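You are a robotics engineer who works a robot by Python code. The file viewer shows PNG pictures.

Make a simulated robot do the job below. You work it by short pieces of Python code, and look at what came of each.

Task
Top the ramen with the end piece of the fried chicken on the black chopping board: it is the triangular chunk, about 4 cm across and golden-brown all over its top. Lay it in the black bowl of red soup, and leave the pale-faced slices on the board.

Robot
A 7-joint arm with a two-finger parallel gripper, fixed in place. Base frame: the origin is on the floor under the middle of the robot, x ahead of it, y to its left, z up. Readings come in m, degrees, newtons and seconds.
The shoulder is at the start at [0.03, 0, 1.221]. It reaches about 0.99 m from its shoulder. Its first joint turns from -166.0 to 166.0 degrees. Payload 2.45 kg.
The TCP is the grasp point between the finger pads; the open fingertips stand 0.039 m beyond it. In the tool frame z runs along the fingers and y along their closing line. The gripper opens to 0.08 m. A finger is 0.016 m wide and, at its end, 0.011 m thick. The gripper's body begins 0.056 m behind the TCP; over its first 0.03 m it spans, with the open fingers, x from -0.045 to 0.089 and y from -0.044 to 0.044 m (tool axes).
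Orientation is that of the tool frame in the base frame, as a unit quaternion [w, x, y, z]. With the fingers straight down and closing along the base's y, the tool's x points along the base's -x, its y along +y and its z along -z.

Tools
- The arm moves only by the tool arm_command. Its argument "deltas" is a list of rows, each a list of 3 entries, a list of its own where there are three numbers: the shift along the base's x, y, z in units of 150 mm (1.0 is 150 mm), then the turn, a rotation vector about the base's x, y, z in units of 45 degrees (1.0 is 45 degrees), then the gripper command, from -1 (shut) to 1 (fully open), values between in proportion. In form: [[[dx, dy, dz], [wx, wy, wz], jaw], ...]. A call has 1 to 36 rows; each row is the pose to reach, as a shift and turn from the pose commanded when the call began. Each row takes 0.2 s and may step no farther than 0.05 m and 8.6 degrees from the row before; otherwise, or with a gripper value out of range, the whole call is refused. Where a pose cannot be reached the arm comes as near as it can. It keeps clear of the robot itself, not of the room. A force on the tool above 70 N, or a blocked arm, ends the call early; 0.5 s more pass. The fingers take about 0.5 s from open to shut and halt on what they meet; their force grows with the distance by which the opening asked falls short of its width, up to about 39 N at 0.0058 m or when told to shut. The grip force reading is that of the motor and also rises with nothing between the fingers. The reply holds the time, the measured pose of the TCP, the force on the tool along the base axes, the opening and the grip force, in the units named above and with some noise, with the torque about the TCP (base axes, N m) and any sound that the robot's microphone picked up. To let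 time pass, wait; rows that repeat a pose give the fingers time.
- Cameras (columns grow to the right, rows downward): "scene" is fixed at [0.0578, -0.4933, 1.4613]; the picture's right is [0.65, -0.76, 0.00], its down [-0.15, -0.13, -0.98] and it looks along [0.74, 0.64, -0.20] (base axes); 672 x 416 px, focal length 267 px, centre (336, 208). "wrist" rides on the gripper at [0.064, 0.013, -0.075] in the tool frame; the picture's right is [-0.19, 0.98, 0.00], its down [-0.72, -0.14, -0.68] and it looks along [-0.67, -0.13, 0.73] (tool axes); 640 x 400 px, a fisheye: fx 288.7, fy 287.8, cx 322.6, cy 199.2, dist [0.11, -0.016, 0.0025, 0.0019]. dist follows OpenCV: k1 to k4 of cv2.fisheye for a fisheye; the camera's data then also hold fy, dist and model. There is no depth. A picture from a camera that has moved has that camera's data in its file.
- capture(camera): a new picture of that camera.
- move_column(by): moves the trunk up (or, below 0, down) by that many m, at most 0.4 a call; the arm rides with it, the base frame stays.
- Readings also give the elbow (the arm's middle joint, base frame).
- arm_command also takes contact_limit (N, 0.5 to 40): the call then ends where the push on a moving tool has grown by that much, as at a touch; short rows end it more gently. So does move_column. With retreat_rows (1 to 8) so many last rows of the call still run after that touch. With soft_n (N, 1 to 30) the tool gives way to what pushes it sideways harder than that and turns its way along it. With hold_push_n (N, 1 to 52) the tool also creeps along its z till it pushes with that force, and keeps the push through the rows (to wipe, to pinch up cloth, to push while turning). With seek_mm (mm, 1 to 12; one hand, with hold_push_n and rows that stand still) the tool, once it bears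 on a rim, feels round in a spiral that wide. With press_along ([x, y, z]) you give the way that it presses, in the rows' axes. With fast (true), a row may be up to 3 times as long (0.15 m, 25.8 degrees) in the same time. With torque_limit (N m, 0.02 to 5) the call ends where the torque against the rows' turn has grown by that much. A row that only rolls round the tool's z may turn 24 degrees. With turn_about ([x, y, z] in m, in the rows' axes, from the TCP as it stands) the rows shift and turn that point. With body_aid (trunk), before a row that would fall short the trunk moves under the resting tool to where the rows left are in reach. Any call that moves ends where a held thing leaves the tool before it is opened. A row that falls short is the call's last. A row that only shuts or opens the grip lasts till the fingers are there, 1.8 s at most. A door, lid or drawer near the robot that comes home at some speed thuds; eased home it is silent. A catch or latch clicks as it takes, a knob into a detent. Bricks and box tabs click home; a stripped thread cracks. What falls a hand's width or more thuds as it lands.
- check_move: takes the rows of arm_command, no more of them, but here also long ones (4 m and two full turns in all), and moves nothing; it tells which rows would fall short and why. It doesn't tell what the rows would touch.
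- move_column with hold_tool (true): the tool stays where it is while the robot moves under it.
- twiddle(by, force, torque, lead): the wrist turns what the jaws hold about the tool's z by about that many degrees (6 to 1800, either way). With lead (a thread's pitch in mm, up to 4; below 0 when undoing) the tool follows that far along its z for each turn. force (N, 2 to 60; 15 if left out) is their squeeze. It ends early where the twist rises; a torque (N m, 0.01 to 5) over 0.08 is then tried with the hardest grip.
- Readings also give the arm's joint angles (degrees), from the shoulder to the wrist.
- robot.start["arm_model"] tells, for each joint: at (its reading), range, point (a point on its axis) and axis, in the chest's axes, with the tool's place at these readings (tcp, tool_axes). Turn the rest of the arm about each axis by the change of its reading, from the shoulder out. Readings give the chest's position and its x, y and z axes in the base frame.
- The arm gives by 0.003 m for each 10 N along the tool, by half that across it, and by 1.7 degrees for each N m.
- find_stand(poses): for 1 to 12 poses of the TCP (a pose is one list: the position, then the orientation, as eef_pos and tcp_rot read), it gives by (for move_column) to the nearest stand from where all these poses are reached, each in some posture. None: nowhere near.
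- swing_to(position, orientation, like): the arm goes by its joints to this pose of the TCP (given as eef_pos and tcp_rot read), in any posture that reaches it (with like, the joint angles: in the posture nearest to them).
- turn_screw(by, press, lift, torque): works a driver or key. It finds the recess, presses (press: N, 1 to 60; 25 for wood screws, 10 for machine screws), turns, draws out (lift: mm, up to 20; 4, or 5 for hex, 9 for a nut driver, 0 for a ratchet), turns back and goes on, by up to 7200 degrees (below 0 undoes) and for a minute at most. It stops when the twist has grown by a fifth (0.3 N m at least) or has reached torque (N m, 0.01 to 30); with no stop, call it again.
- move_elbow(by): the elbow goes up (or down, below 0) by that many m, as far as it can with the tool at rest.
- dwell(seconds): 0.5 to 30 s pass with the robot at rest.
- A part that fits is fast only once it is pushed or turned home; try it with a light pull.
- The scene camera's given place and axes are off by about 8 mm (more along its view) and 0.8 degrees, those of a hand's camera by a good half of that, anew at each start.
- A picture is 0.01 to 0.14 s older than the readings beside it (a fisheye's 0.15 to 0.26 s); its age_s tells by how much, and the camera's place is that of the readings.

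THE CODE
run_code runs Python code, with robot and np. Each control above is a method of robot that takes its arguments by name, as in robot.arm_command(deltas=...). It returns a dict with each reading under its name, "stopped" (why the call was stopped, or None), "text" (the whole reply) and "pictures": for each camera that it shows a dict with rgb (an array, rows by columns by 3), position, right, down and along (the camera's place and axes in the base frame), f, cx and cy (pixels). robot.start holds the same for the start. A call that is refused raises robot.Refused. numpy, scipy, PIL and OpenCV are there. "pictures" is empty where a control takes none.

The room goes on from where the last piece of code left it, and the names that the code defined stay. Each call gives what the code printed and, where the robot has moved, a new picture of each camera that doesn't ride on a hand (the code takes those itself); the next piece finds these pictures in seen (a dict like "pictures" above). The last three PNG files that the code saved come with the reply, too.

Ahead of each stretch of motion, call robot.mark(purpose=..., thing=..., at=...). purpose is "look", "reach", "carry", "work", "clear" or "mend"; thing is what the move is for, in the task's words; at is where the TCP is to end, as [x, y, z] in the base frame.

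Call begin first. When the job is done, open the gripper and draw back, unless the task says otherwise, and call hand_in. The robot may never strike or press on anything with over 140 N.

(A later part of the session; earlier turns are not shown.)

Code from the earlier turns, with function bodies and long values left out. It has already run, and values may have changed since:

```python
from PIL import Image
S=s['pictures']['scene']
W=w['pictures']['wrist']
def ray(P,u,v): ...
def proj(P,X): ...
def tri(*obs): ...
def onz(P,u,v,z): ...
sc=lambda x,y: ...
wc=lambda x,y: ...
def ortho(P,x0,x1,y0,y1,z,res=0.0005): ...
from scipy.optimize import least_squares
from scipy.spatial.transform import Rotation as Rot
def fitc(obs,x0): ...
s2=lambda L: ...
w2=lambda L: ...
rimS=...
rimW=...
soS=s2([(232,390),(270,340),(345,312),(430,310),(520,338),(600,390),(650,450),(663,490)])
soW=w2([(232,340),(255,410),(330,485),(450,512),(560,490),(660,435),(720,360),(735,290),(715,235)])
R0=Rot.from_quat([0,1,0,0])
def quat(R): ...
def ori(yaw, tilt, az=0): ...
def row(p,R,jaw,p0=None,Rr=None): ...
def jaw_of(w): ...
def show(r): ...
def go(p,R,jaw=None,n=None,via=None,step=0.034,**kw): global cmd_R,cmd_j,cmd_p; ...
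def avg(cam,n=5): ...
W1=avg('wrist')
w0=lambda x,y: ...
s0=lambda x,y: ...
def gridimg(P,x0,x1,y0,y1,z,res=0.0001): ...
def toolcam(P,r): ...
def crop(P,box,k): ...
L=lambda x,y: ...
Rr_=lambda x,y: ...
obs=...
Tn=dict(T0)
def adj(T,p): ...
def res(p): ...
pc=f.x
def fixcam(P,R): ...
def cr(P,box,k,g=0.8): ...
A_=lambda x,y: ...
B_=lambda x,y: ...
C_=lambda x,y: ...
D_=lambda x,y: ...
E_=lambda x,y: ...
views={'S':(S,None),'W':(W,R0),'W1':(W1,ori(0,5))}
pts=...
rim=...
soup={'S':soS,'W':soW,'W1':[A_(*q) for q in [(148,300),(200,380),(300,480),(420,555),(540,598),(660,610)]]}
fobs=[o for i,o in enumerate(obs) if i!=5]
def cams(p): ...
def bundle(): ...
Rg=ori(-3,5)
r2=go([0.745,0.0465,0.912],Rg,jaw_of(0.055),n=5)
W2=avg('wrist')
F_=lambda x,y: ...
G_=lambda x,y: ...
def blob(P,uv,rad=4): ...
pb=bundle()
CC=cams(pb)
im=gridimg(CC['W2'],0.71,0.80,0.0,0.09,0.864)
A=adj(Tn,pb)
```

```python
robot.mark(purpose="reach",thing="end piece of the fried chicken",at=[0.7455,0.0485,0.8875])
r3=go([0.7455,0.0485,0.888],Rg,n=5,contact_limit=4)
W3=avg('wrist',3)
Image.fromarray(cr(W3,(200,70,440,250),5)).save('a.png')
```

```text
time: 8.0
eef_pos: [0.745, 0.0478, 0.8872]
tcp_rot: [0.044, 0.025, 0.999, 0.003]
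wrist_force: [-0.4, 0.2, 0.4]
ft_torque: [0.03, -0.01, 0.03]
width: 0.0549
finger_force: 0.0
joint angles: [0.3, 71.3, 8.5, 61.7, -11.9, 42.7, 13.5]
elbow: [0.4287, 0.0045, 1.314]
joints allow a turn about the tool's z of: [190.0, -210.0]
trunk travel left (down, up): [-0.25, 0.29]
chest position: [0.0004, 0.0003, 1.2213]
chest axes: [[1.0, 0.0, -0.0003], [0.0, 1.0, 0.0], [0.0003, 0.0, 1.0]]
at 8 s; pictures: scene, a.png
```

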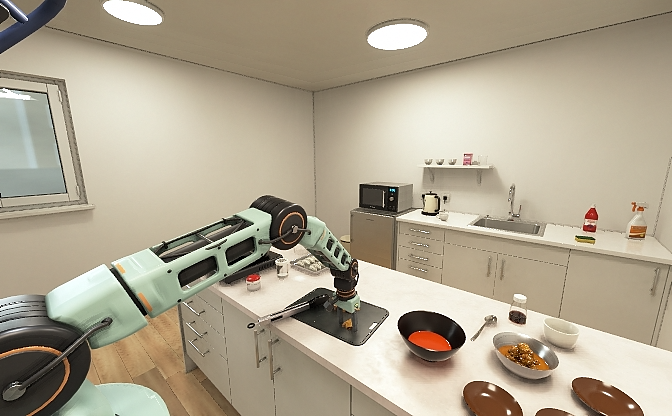

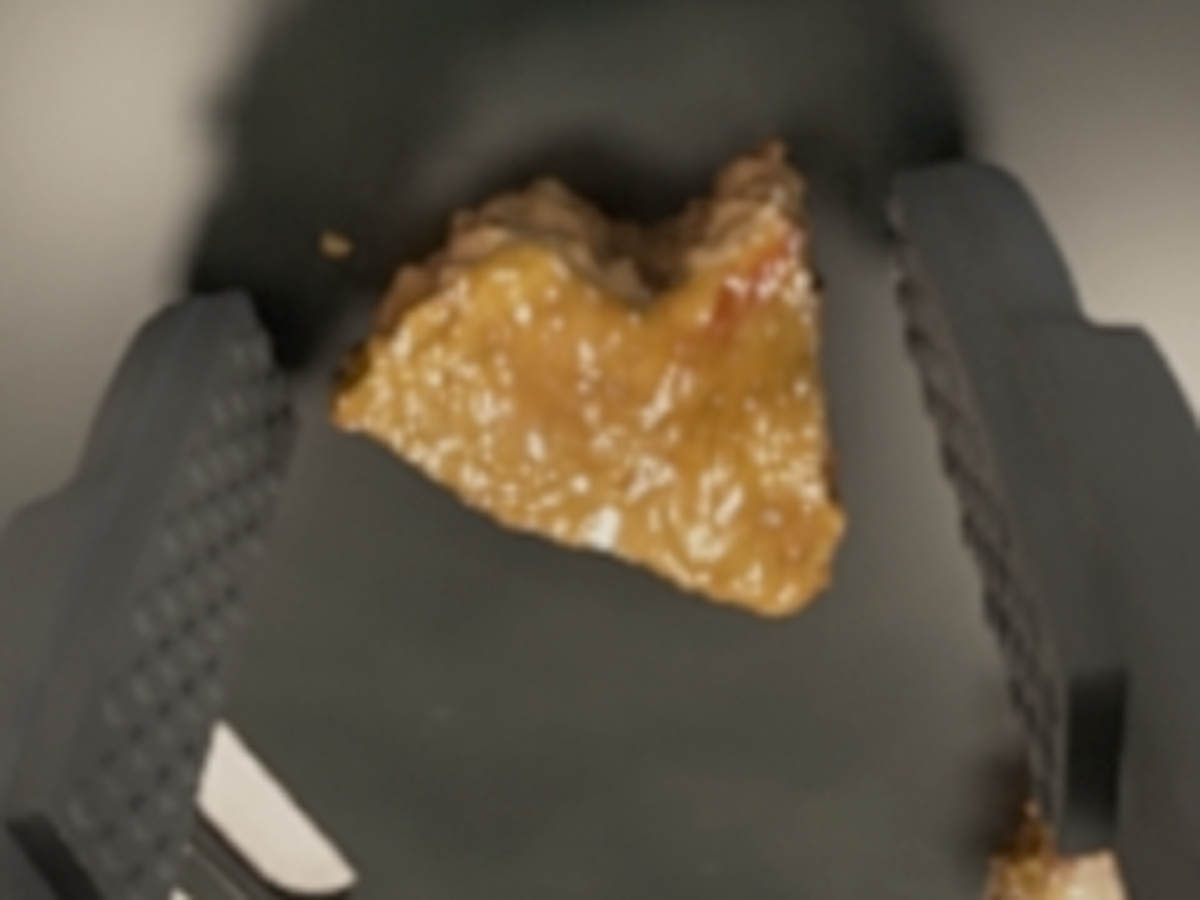

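```python
robot.mark(purpose="reach",thing="end piece of the fried chicken",at=[0.7455,0.0485,0.886])
rows=[row([0.7455,0.0485,z],Rg,jaw_of(w)) for z,w in((0.888,0.049),(0.8872,0.043),(0.8864,0.036),(0.886,0.036),(0.886,0.036))]
r4=robot.arm_command(deltas=rows);show(r4)
cmd_p=np.array([0.7455,0.0485,0.886]);cmd_j=jaw_of(0.036)
W4=avg('wrist',3)
Image.fromarray(cr(W4,(200,70,440,250),5)).save('a.png')
```

```text
time: 10.2
eef_pos: [0.7444, 0.0478, 0.8862]
tcp_rot: [0.043, 0.026, 0.999, 0.004]
wrist_force: [-0.5, 1.5, 0.3]
ft_torque: [0.02, -0.01, 0.01]
width: 0.0357
finger_force: 0.2
joint angles: [0.4, 71.6, 8.5, 61.4, -11.9, 42.8, 13.3]
elbow: [0.4261, 0.0032, 1.3128]
joints allow a turn about the tool's z of: [190.0, -210.0]
trunk travel left (down, up): [-0.25, 0.29]
chest position: [0.0004, 0.0003, 1.2213]
chest axes: [[1.0, 0.0, -0.0004], [0.0, 1.0, 0.0], [0.0004, 0.0, 1.0]]
at 10 s; pictures: scene, a.png
```

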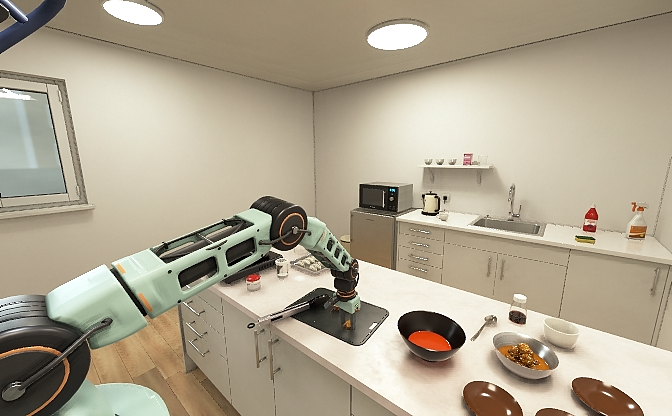

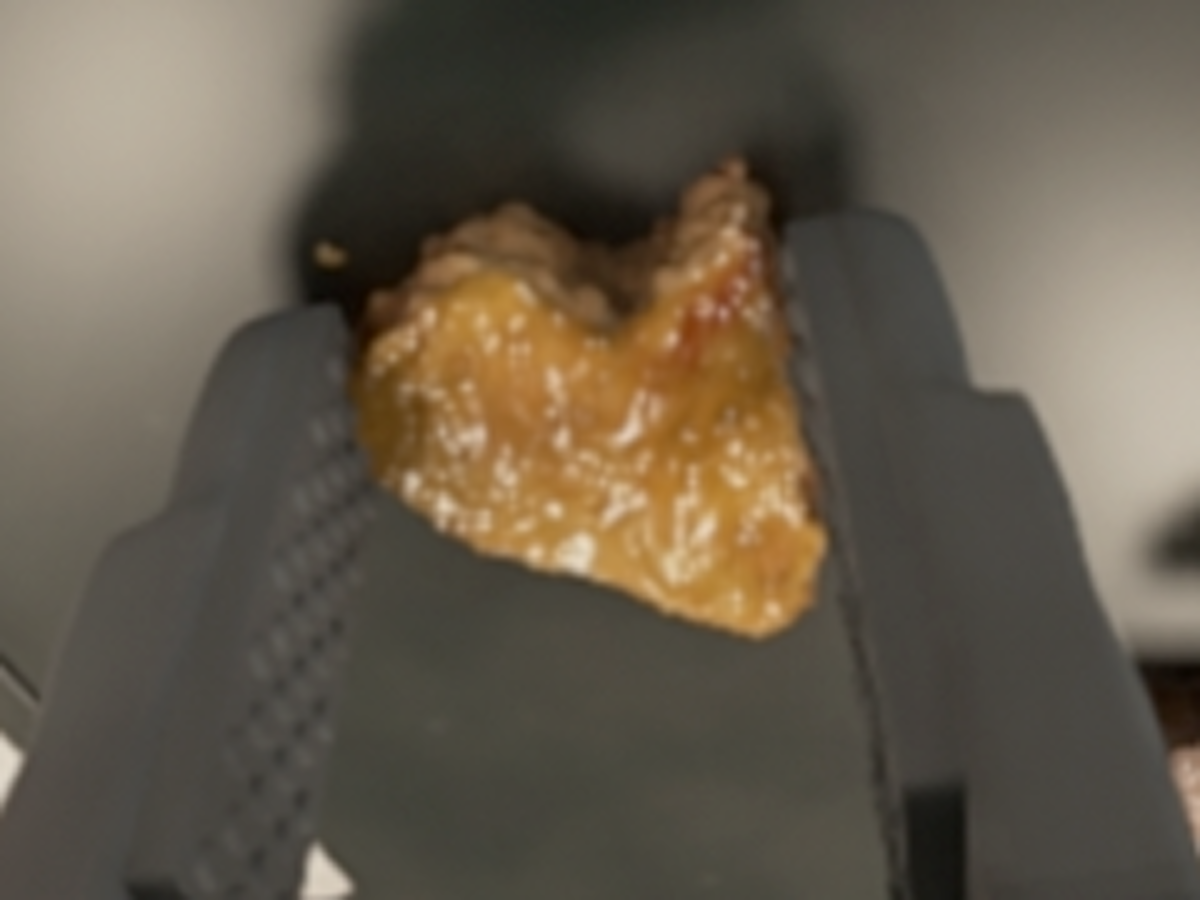

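```python
rows=[row([0.7455,0.0485,0.8852],Rg,jaw_of(0.0318))]*2
r5=robot.arm_command(deltas=rows);show(r5)
cmd_p=np.array([0.7455,0.0485,0.8852]);cmd_j=jaw_of(0.0318)
W5=avg('wrist',3)
Image.fromarray(cr(W5,(200,70,440,250),5)).save('a.png')
```

```text
time: 11.2
eef_pos: [0.745, 0.0491, 0.8848]
tcp_rot: [0.043, 0.026, 0.999, 0.004]
wrist_force: [0.4, 1.2, 1.4]
ft_torque: [0.02, 0.01, 0.01]
width: 0.0309
finger_force: 4.1
joint angles: [0.4, 71.8, 8.5, 61.1, -11.9, 42.9, 13.3]
elbow: [0.4295, 0.0028, 1.3102]
joints allow a turn about the tool's z of: [190.0, -210.0]
trunk travel left (down, up): [-0.25, 0.29]
chest position: [0.0003, 0.0004, 1.2213]
chest axes: [[1.0, 0.0, -0.0003], [0.0, 1.0, 0.0], [0.0003, 0.0, 1.0]]
at 11 s; pictures: scene, a.png
```

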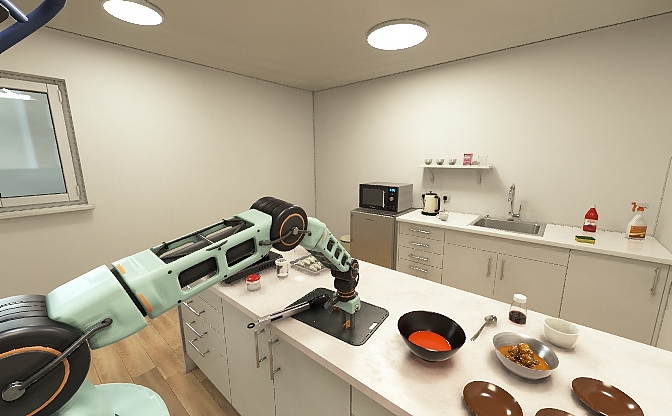

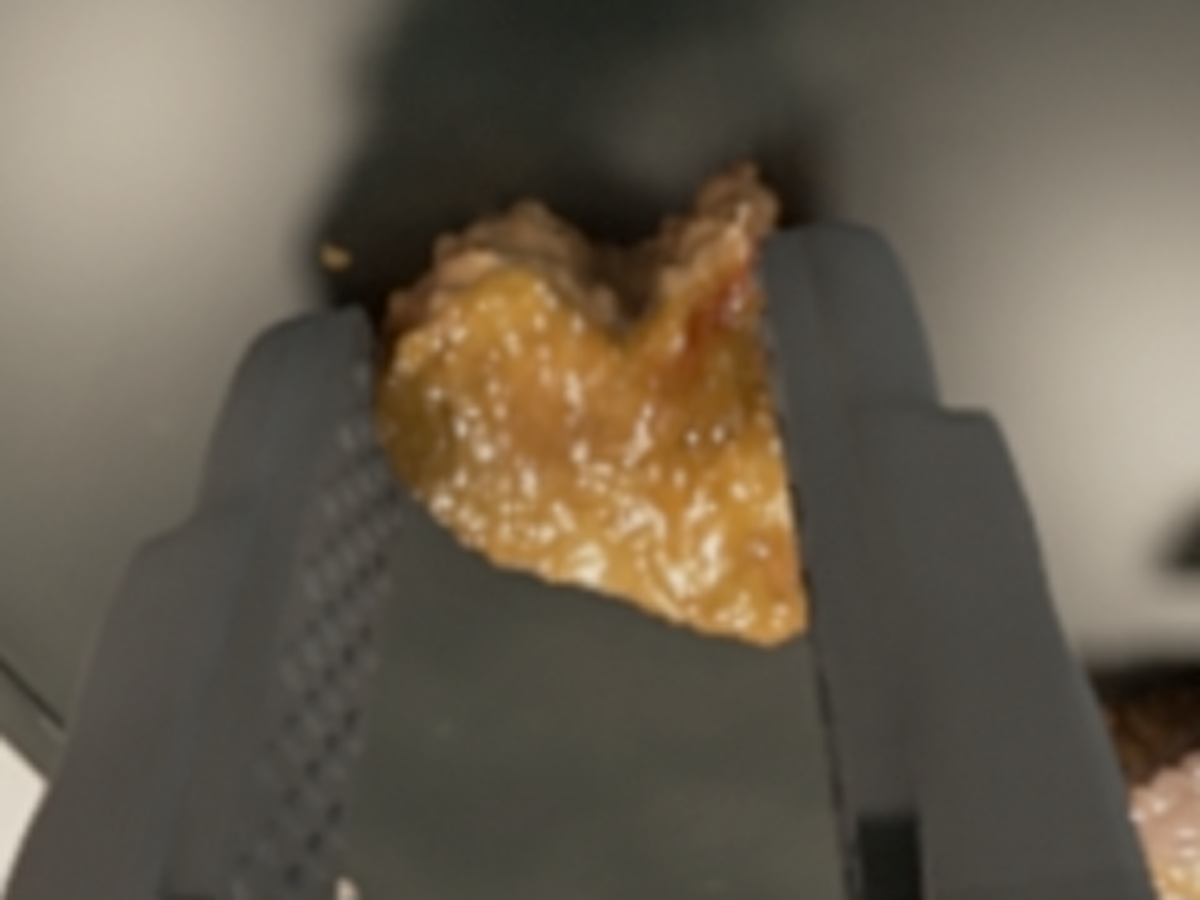

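```python
robot.mark(purpose="carry",thing="end piece of the fried chicken",at=[0.798,-0.216,0.916])
r6=go([0.746,0.040,0.94],ori(-4,6),n=5,via=[[0.7455,0.0485,0.92]])
W6=avg('wrist',3)
Image.fromarray(cr(W6,(200,70,440,250),5)).save('a.png')
Rb=ori(-16,15,-16)
print(robot.check_move(deltas=[row([0.76,-0.08,1.0],ori(-10,10,-8),cmd_j),row([0.792,-0.214,0.975],Rb,cmd_j),row([0.798,-0.216,0.905],Rb,cmd_j)])['text'])
```

```text
time: 12.7
eef_pos: [0.7458, 0.0382, 0.9383]
tcp_rot: [0.049, 0.034, 0.998, 0.004]
wrist_force: [0.5, -0.2, 0.4]
ft_torque: [-0.04, 0.0, -0.06]
width: 0.0303
finger_force: 3.5
joint angles: [2.0, 65.9, 10.0, 64.6, -13.0, 44.8, 14.4]
elbow: [0.4173, -0.0079, 1.3484]
joints allow a turn about the tool's z of: [190.0, -210.0]
trunk travel left (down, up): [-0.25, 0.29]
chest position: [0.0016, 0.0005, 1.2208]
chest axes: [[1.0, 0.0, -0.0004], [0.0, 1.0, -0.0001], [0.0004, 0.0001, 1.0]]
every row is in reach
at 13 s; pictures: scene, a.png
```

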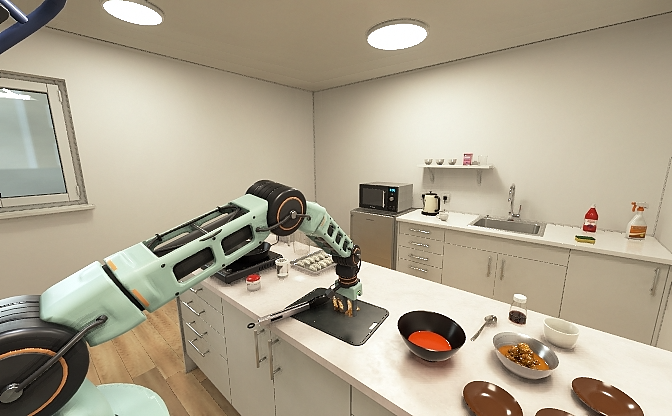

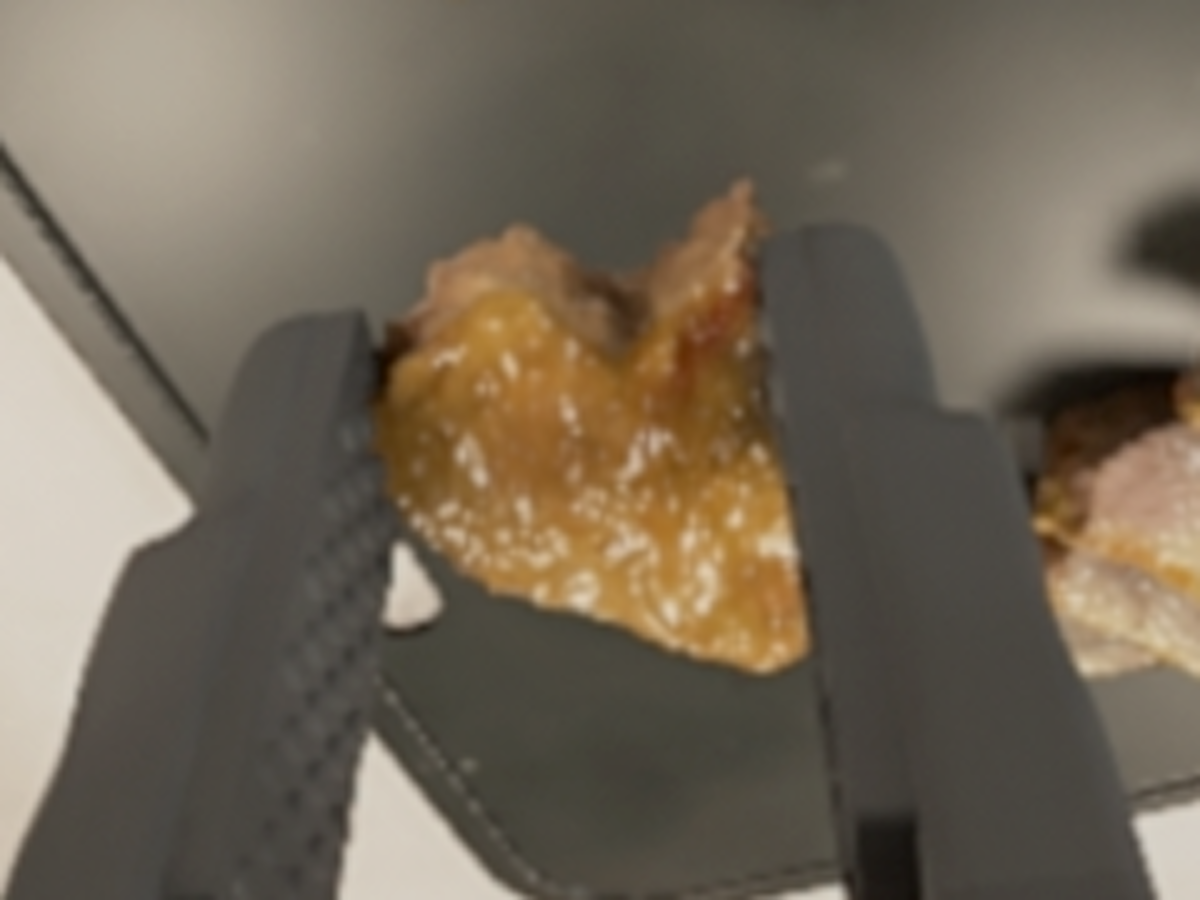

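```python
robot.mark(purpose="carry",thing="end piece of the fried chicken",at=[0.798,-0.216,0.916])
r7=go([0.793,-0.214,0.972],Rb,via=[[0.75,0.01,1.015],[0.782,-0.19,1.02]],step=0.026)
W7=avg('wrist',3);S7=avg('scene',3)
Image.fromarray(W7['rgb']).resize((1280,800),Image.LANCZOS).save('w.png')
Image.fromarray(cr(S7,(370,260,490,375),8)).save('s.png')
```

```text
time: 15.7
eef_pos: [0.7925, -0.2133, 0.9722]
tcp_rot: [0.131, 0.14, 0.981, -0.018]
wrist_force: [-0.1, 0.6, 0.4]
ft_torque: [0.02, -0.02, 0.0]
width: 0.0303
finger_force: 3.6
joint angles: [18.9, 70.3, 8.0, 49.9, -10.1, 45.0, 5.2]
elbow: [0.4048, -0.121, 1.3201]
joints allow a turn about the tool's z of: [190.0, -190.0]
trunk travel left (down, up): [-0.25, 0.29]
chest position: [0.0014, 0.0004, 1.2208]
chest axes: [[1.0, 0.0, -0.0003], [0.0, 1.0, 0.0], [0.0003, 0.0, 1.0]]
at 16 s; pictures: scene, w.png, s.png
```

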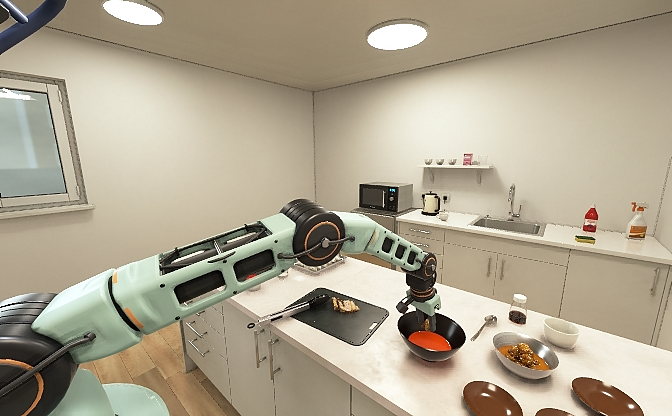

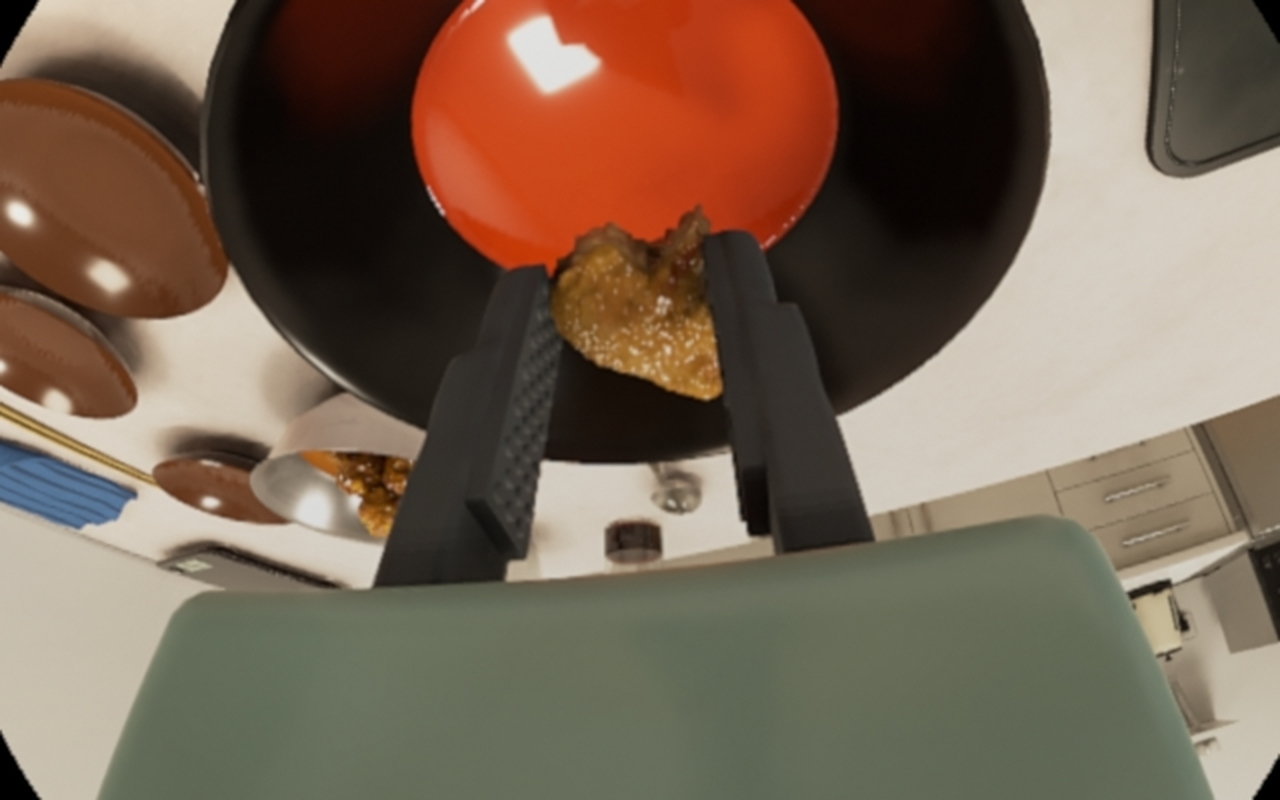

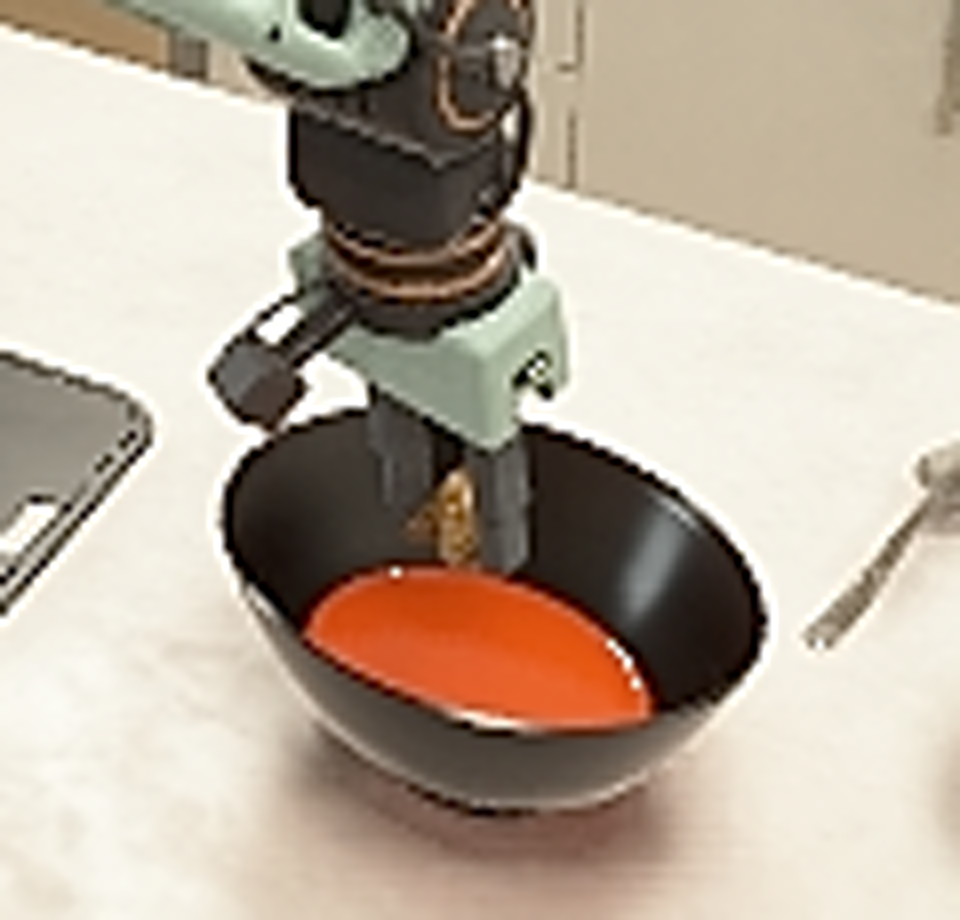

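```python
views['W7']=(W7,Rb)
rim['W7']=[wc(*q) for q in [(232,5),(205,90),(202,160),(228,262),(290,352),(410,424),(560,461),(700,457),(850,408),(950,340),(1020,245),(1050,130),(1025,10)]]
soup['W7']=[wc(*q) for q in [(465,5),(425,60),(412,120),(425,185),(460,235),(495,263),(775,243),(815,195),(837,125),(828,55),(795,5)]]
pb=bundle();CC=cams(pb)
for k in('rim','soup'):
    D=rim if k=='rim' else soup
    print(k,fitc([(CC[v],D[v]) for v in D if v!='S'],[0.81,-0.22,0.9,0.08]))
```

```text
wrist [-0.0038  0.0022 -0.0005] [ 0.07 -0.73 -0.34] [-0.0181 -0.004   0.0074  0.0002] scene [ 0.009   0.0201 -0.002 ] [ 0.18  0.01 -0.84]
rim [ 0.8142 -0.2219  0.9349  0.0977] soup [ 0.8143 -0.2219  0.8822  0.0629] board 0.8548 0.0017 rms 0.9 6.3
c0 [0.6965 0.1618 0.8548] [0.002  0.002  0.0018]
c1 [0.7251 0.177  0.8547] [0.0012 0.001  0.0017]
c2 [0.738  0.177  0.8548] [0.0012 0.001  0.0018]
c3 [0.7487 0.177  0.8548] [0.0012 0.001  0.0018]
c4 [0.7852 0.1252 0.855 ] [0.0014 0.0006 0.0018]
c5 [0.8764 0.1981 0.8558] [0.0033 0.0021 0.0027]
c6 [0.8793 0.222  0.8535] [0.0036 0.0027 0.0029]
tong [0.7366 0.2325 0.8819] [0.0023 0.005  0.0051]
tong2 [0.7421 0.2473 0.8835] [0.003  0.007  0.0064]
ring [0.5303 0.3235 0.852 ] [0.005  0.0148 0.0121]
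h1 [0.582  0.2897 0.7773] [0.0048 0.0107 0.0108]
slot [ 0.8172 -0.0162  0.8475] [0.0032 0.0018 0.0043]
apex [0.7783 0.0599 0.8701] [0.0022 0.0007 0.0028]
B [0.7354 0.067  0.8625] [0.002  0.0008 0.0042]
D [0.7468 0.0284 0.8663] [0.0023 0.0013 0.004 ]
c7 [0.7389 0.0304 0.8549] [0.0011 0.0007 0.0018]
c8 [ 0.7353 -0.0305  0.8476] [0.0017 0.0024 0.0039]
c9 [0.9163 0.0973 0.8549] [0.0023 0.0008 0.0018]
notch [0.7411 0.0558 0.8724] [0.0027 0.0007 0.0053]
red [0.7392 0.0651 0.8743] [0.0028 0.0006 0.0055]
rim (array([ 0.8135, -0.2217,  0.9351,  0.0973]), np.float64(0.0015))
soup (array([ 0.8154, -0.2223,  0.8817,  0.0634]), np.float64(0.0013))
at 16 s; pictures: none, as the robot has not moved
```

```python
robot.mark(purpose="carry",thing="end piece of the fried chicken",at=[0.801,-0.218,0.911])
r8=go([0.801,-0.218,0.911],Rb,n=7,contact_limit=3)
W8=avg('wrist',3);S8=avg('scene',3)
Image.fromarray(W8['rgb']).resize((1280,800),Image.LANCZOS).save('w.png')
Image.fromarray(cr(S8,(370,260,490,375),8)).save('s.png')
```

```text
time: 18.7
eef_pos: [0.7996, -0.2192, 0.9099]
tcp_rot: [0.131, 0.14, 0.981, -0.018]
wrist_force: [-0.3, -0.2, -0.2]
ft_torque: [-0.01, 0.0, 0.0]
width: 0.0303
finger_force: 4.3
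joint angles: [18.6, 78.3, 7.7, 42.6, -10.0, 44.3, 4.4]
elbow: [0.416, -0.1234, 1.2649]
joints allow a turn about the tool's z of: [190.0, -190.0]
trunk travel left (down, up): [-0.25, 0.29]
chest position: [0.0015, 0.0004, 1.2208]
chest axes: [[1.0, 0.0, -0.0003], [0.0, 1.0, 0.0], [0.0003, 0.0, 1.0]]
at 19 s; pictures: scene, w.png, s.png
```

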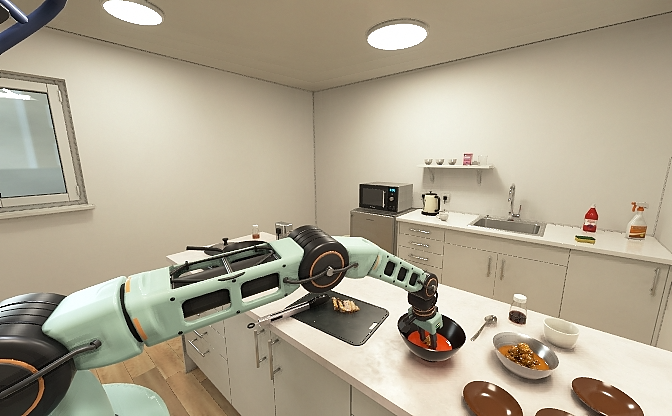

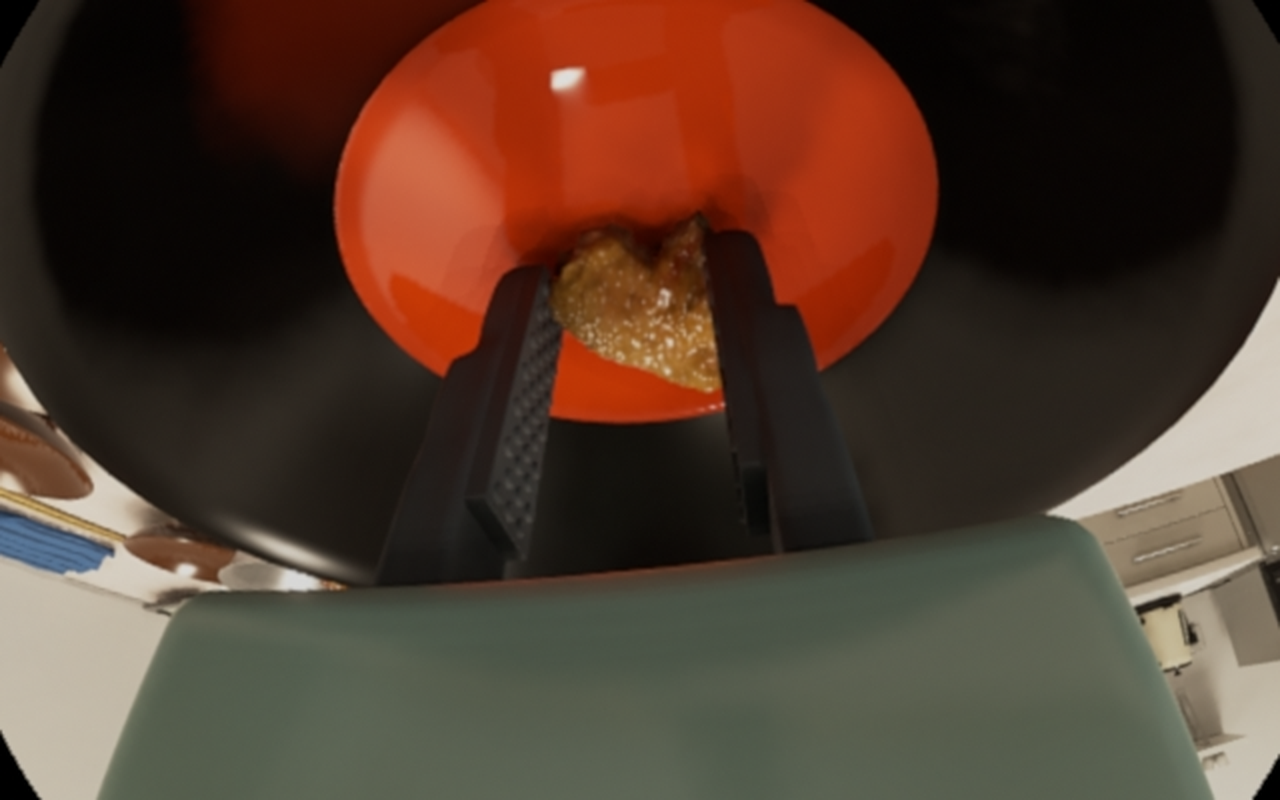

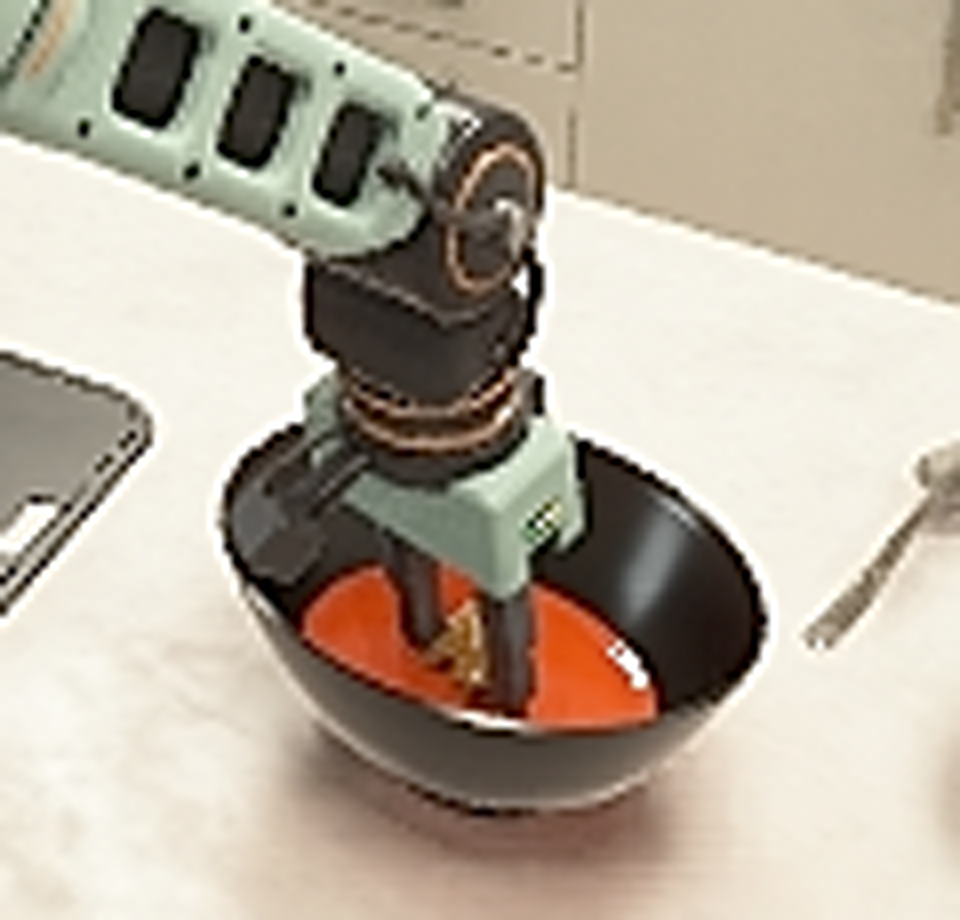

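```python
robot.mark(purpose="clear",thing="end piece of the fried chicken",at=[0.801,-0.218,0.917])
rows=[row([0.801,-0.218,z],Rb,jaw_of(w)) for z,w in((0.911,0.036),(0.912,0.042),(0.914,0.048),(0.917,0.054))]
r9=robot.arm_command(deltas=rows);show(r9)
cmd_p=np.array([0.801,-0.218,0.917]);cmd_j=jaw_of(0.054)
W9=avg('wrist',1)
Image.fromarray(W9['rgb']).resize((1280,800),Image.LANCZOS).save('w.png')
```

```text
time: 20.2
eef_pos: [0.8005, -0.219, 0.9172]
tcp_rot: [0.13, 0.14, 0.981, -0.018]
wrist_force: [1.1, 0.8, 0.5]
ft_torque: [0.0, 0.03, 0.09]
width: 0.054
finger_force: 0.0
joint angles: [18.6, 77.7, 7.7, 42.9, -9.9, 44.6, 4.4]
elbow: [0.414, -0.1213, 1.2694]
joints allow a turn about the tool's z of: [190.0, -190.0]
trunk travel left (down, up): [-0.25, 0.29]
chest position: [0.0016, 0.0003, 1.2208]
chest axes: [[1.0, 0.0, -0.0004], [0.0, 1.0, 0.0001], [0.0004, -0.0001, 1.0]]
at 20 s; pictures: scene, w.png
```

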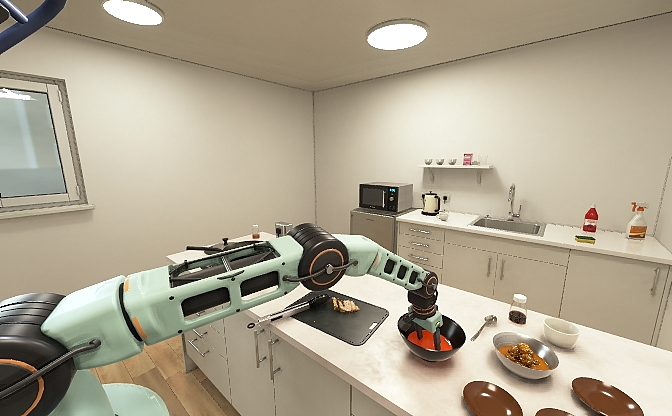

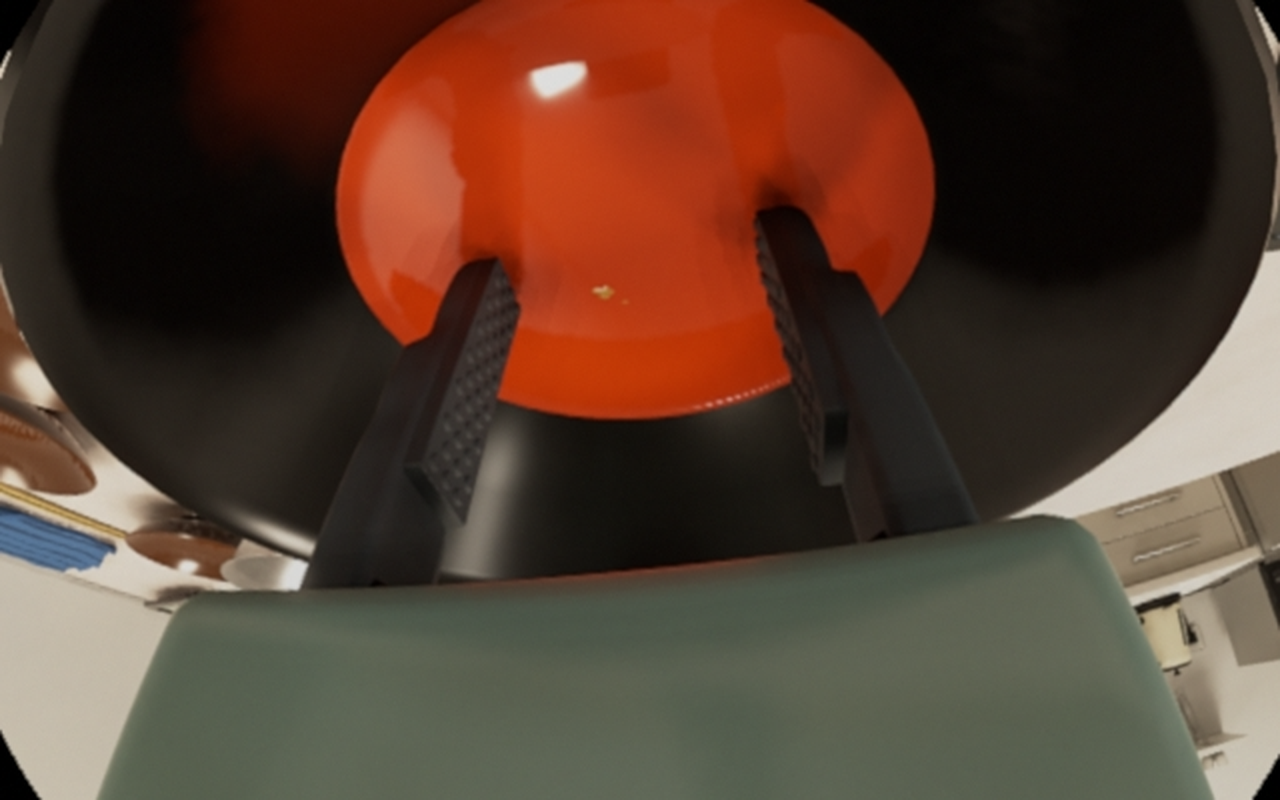

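```python
end=[0.72,-0.195,1.08]
robot.mark(purpose="clear",thing="black bowl of red soup",at=end)
r10=go(end,Rb,1.0,via=[[0.795,-0.216,1.03]],step=0.026)
W10=avg('wrist',3);S10=avg('scene',3)
Image.fromarray(W10['rgb']).resize((1280,800),Image.LANCZOS).save('w.png')
Image.fromarray(np.vstack([cr(S,(240,270,520,380),5),cr(S10,(240,270,520,380),5)])).save('s.png')
```

```text
time: 22.2
eef_pos: [0.7206, -0.195, 1.0793]
tcp_rot: [0.13, 0.137, 0.982, -0.019]
wrist_force: [-0.4, -0.5, -0.3]
ft_torque: [-0.03, -0.04, -0.03]
width: 0.0782
finger_force: 0.2
joint angles: [21.2, 49.7, 9.3, 75.4, -11.1, 40.6, 7.6]
elbow: [0.3433, -0.1186, 1.4557]
joints allow a turn about the tool's z of: [200.0, -210.0]
trunk travel left (down, up): [-0.25, 0.29]
chest position: [0.0014, 0.0008, 1.2228]
chest axes: [[1.0, 0.0, -0.0003], [0.0, 1.0, 0.0], [0.0003, 0.0, 1.0]]
at 22 s; pictures: scene, w.png, s.png
```

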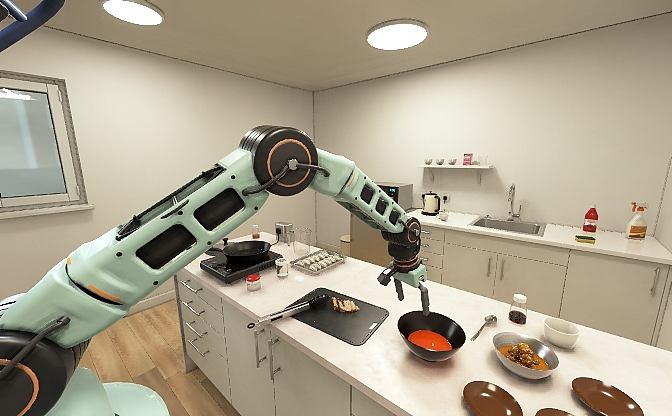

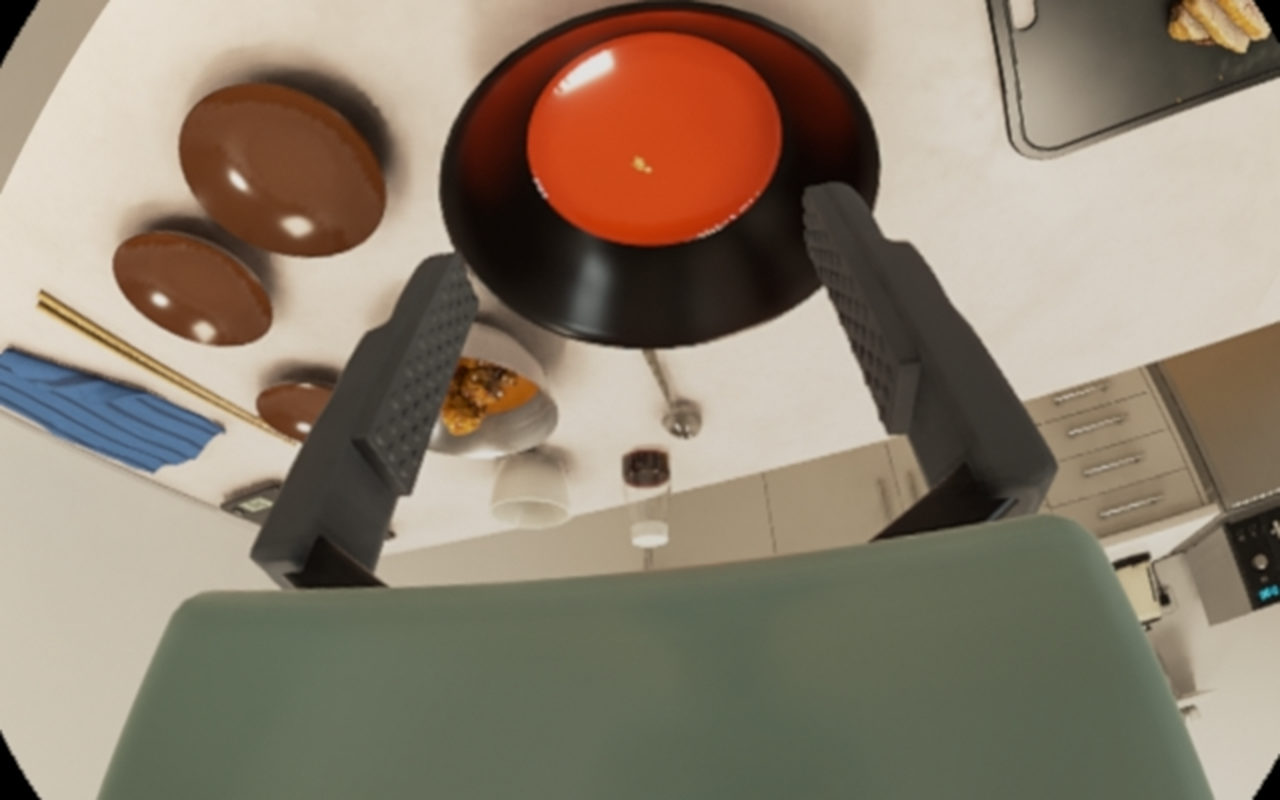

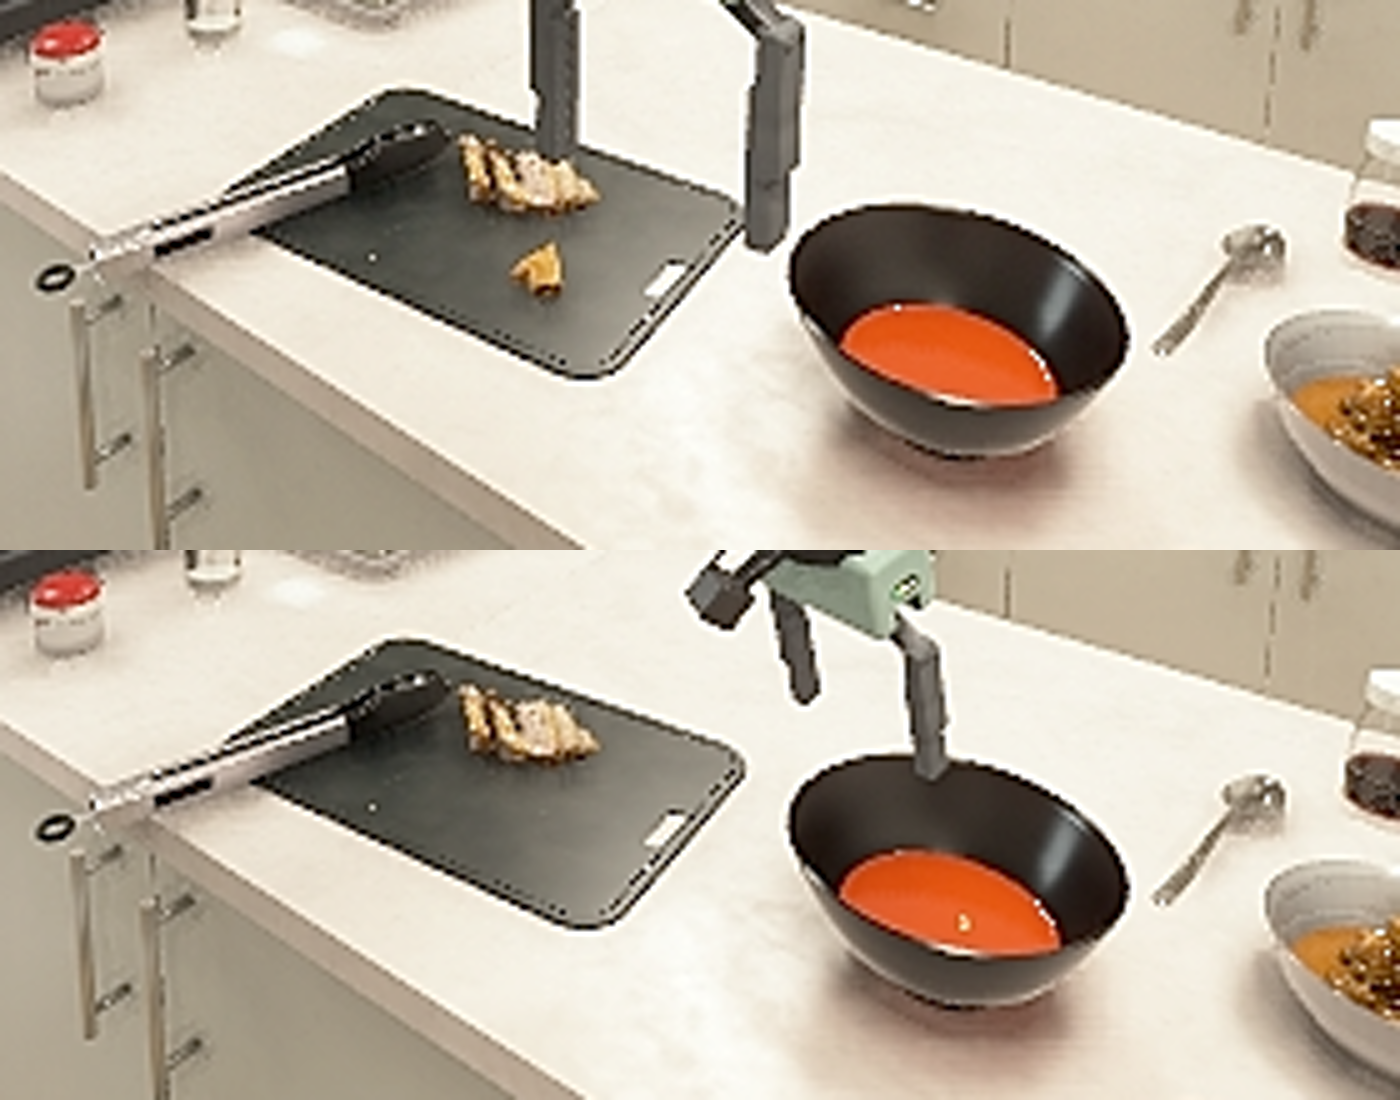

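Request:
hand_in()

```text
Handed in.
```

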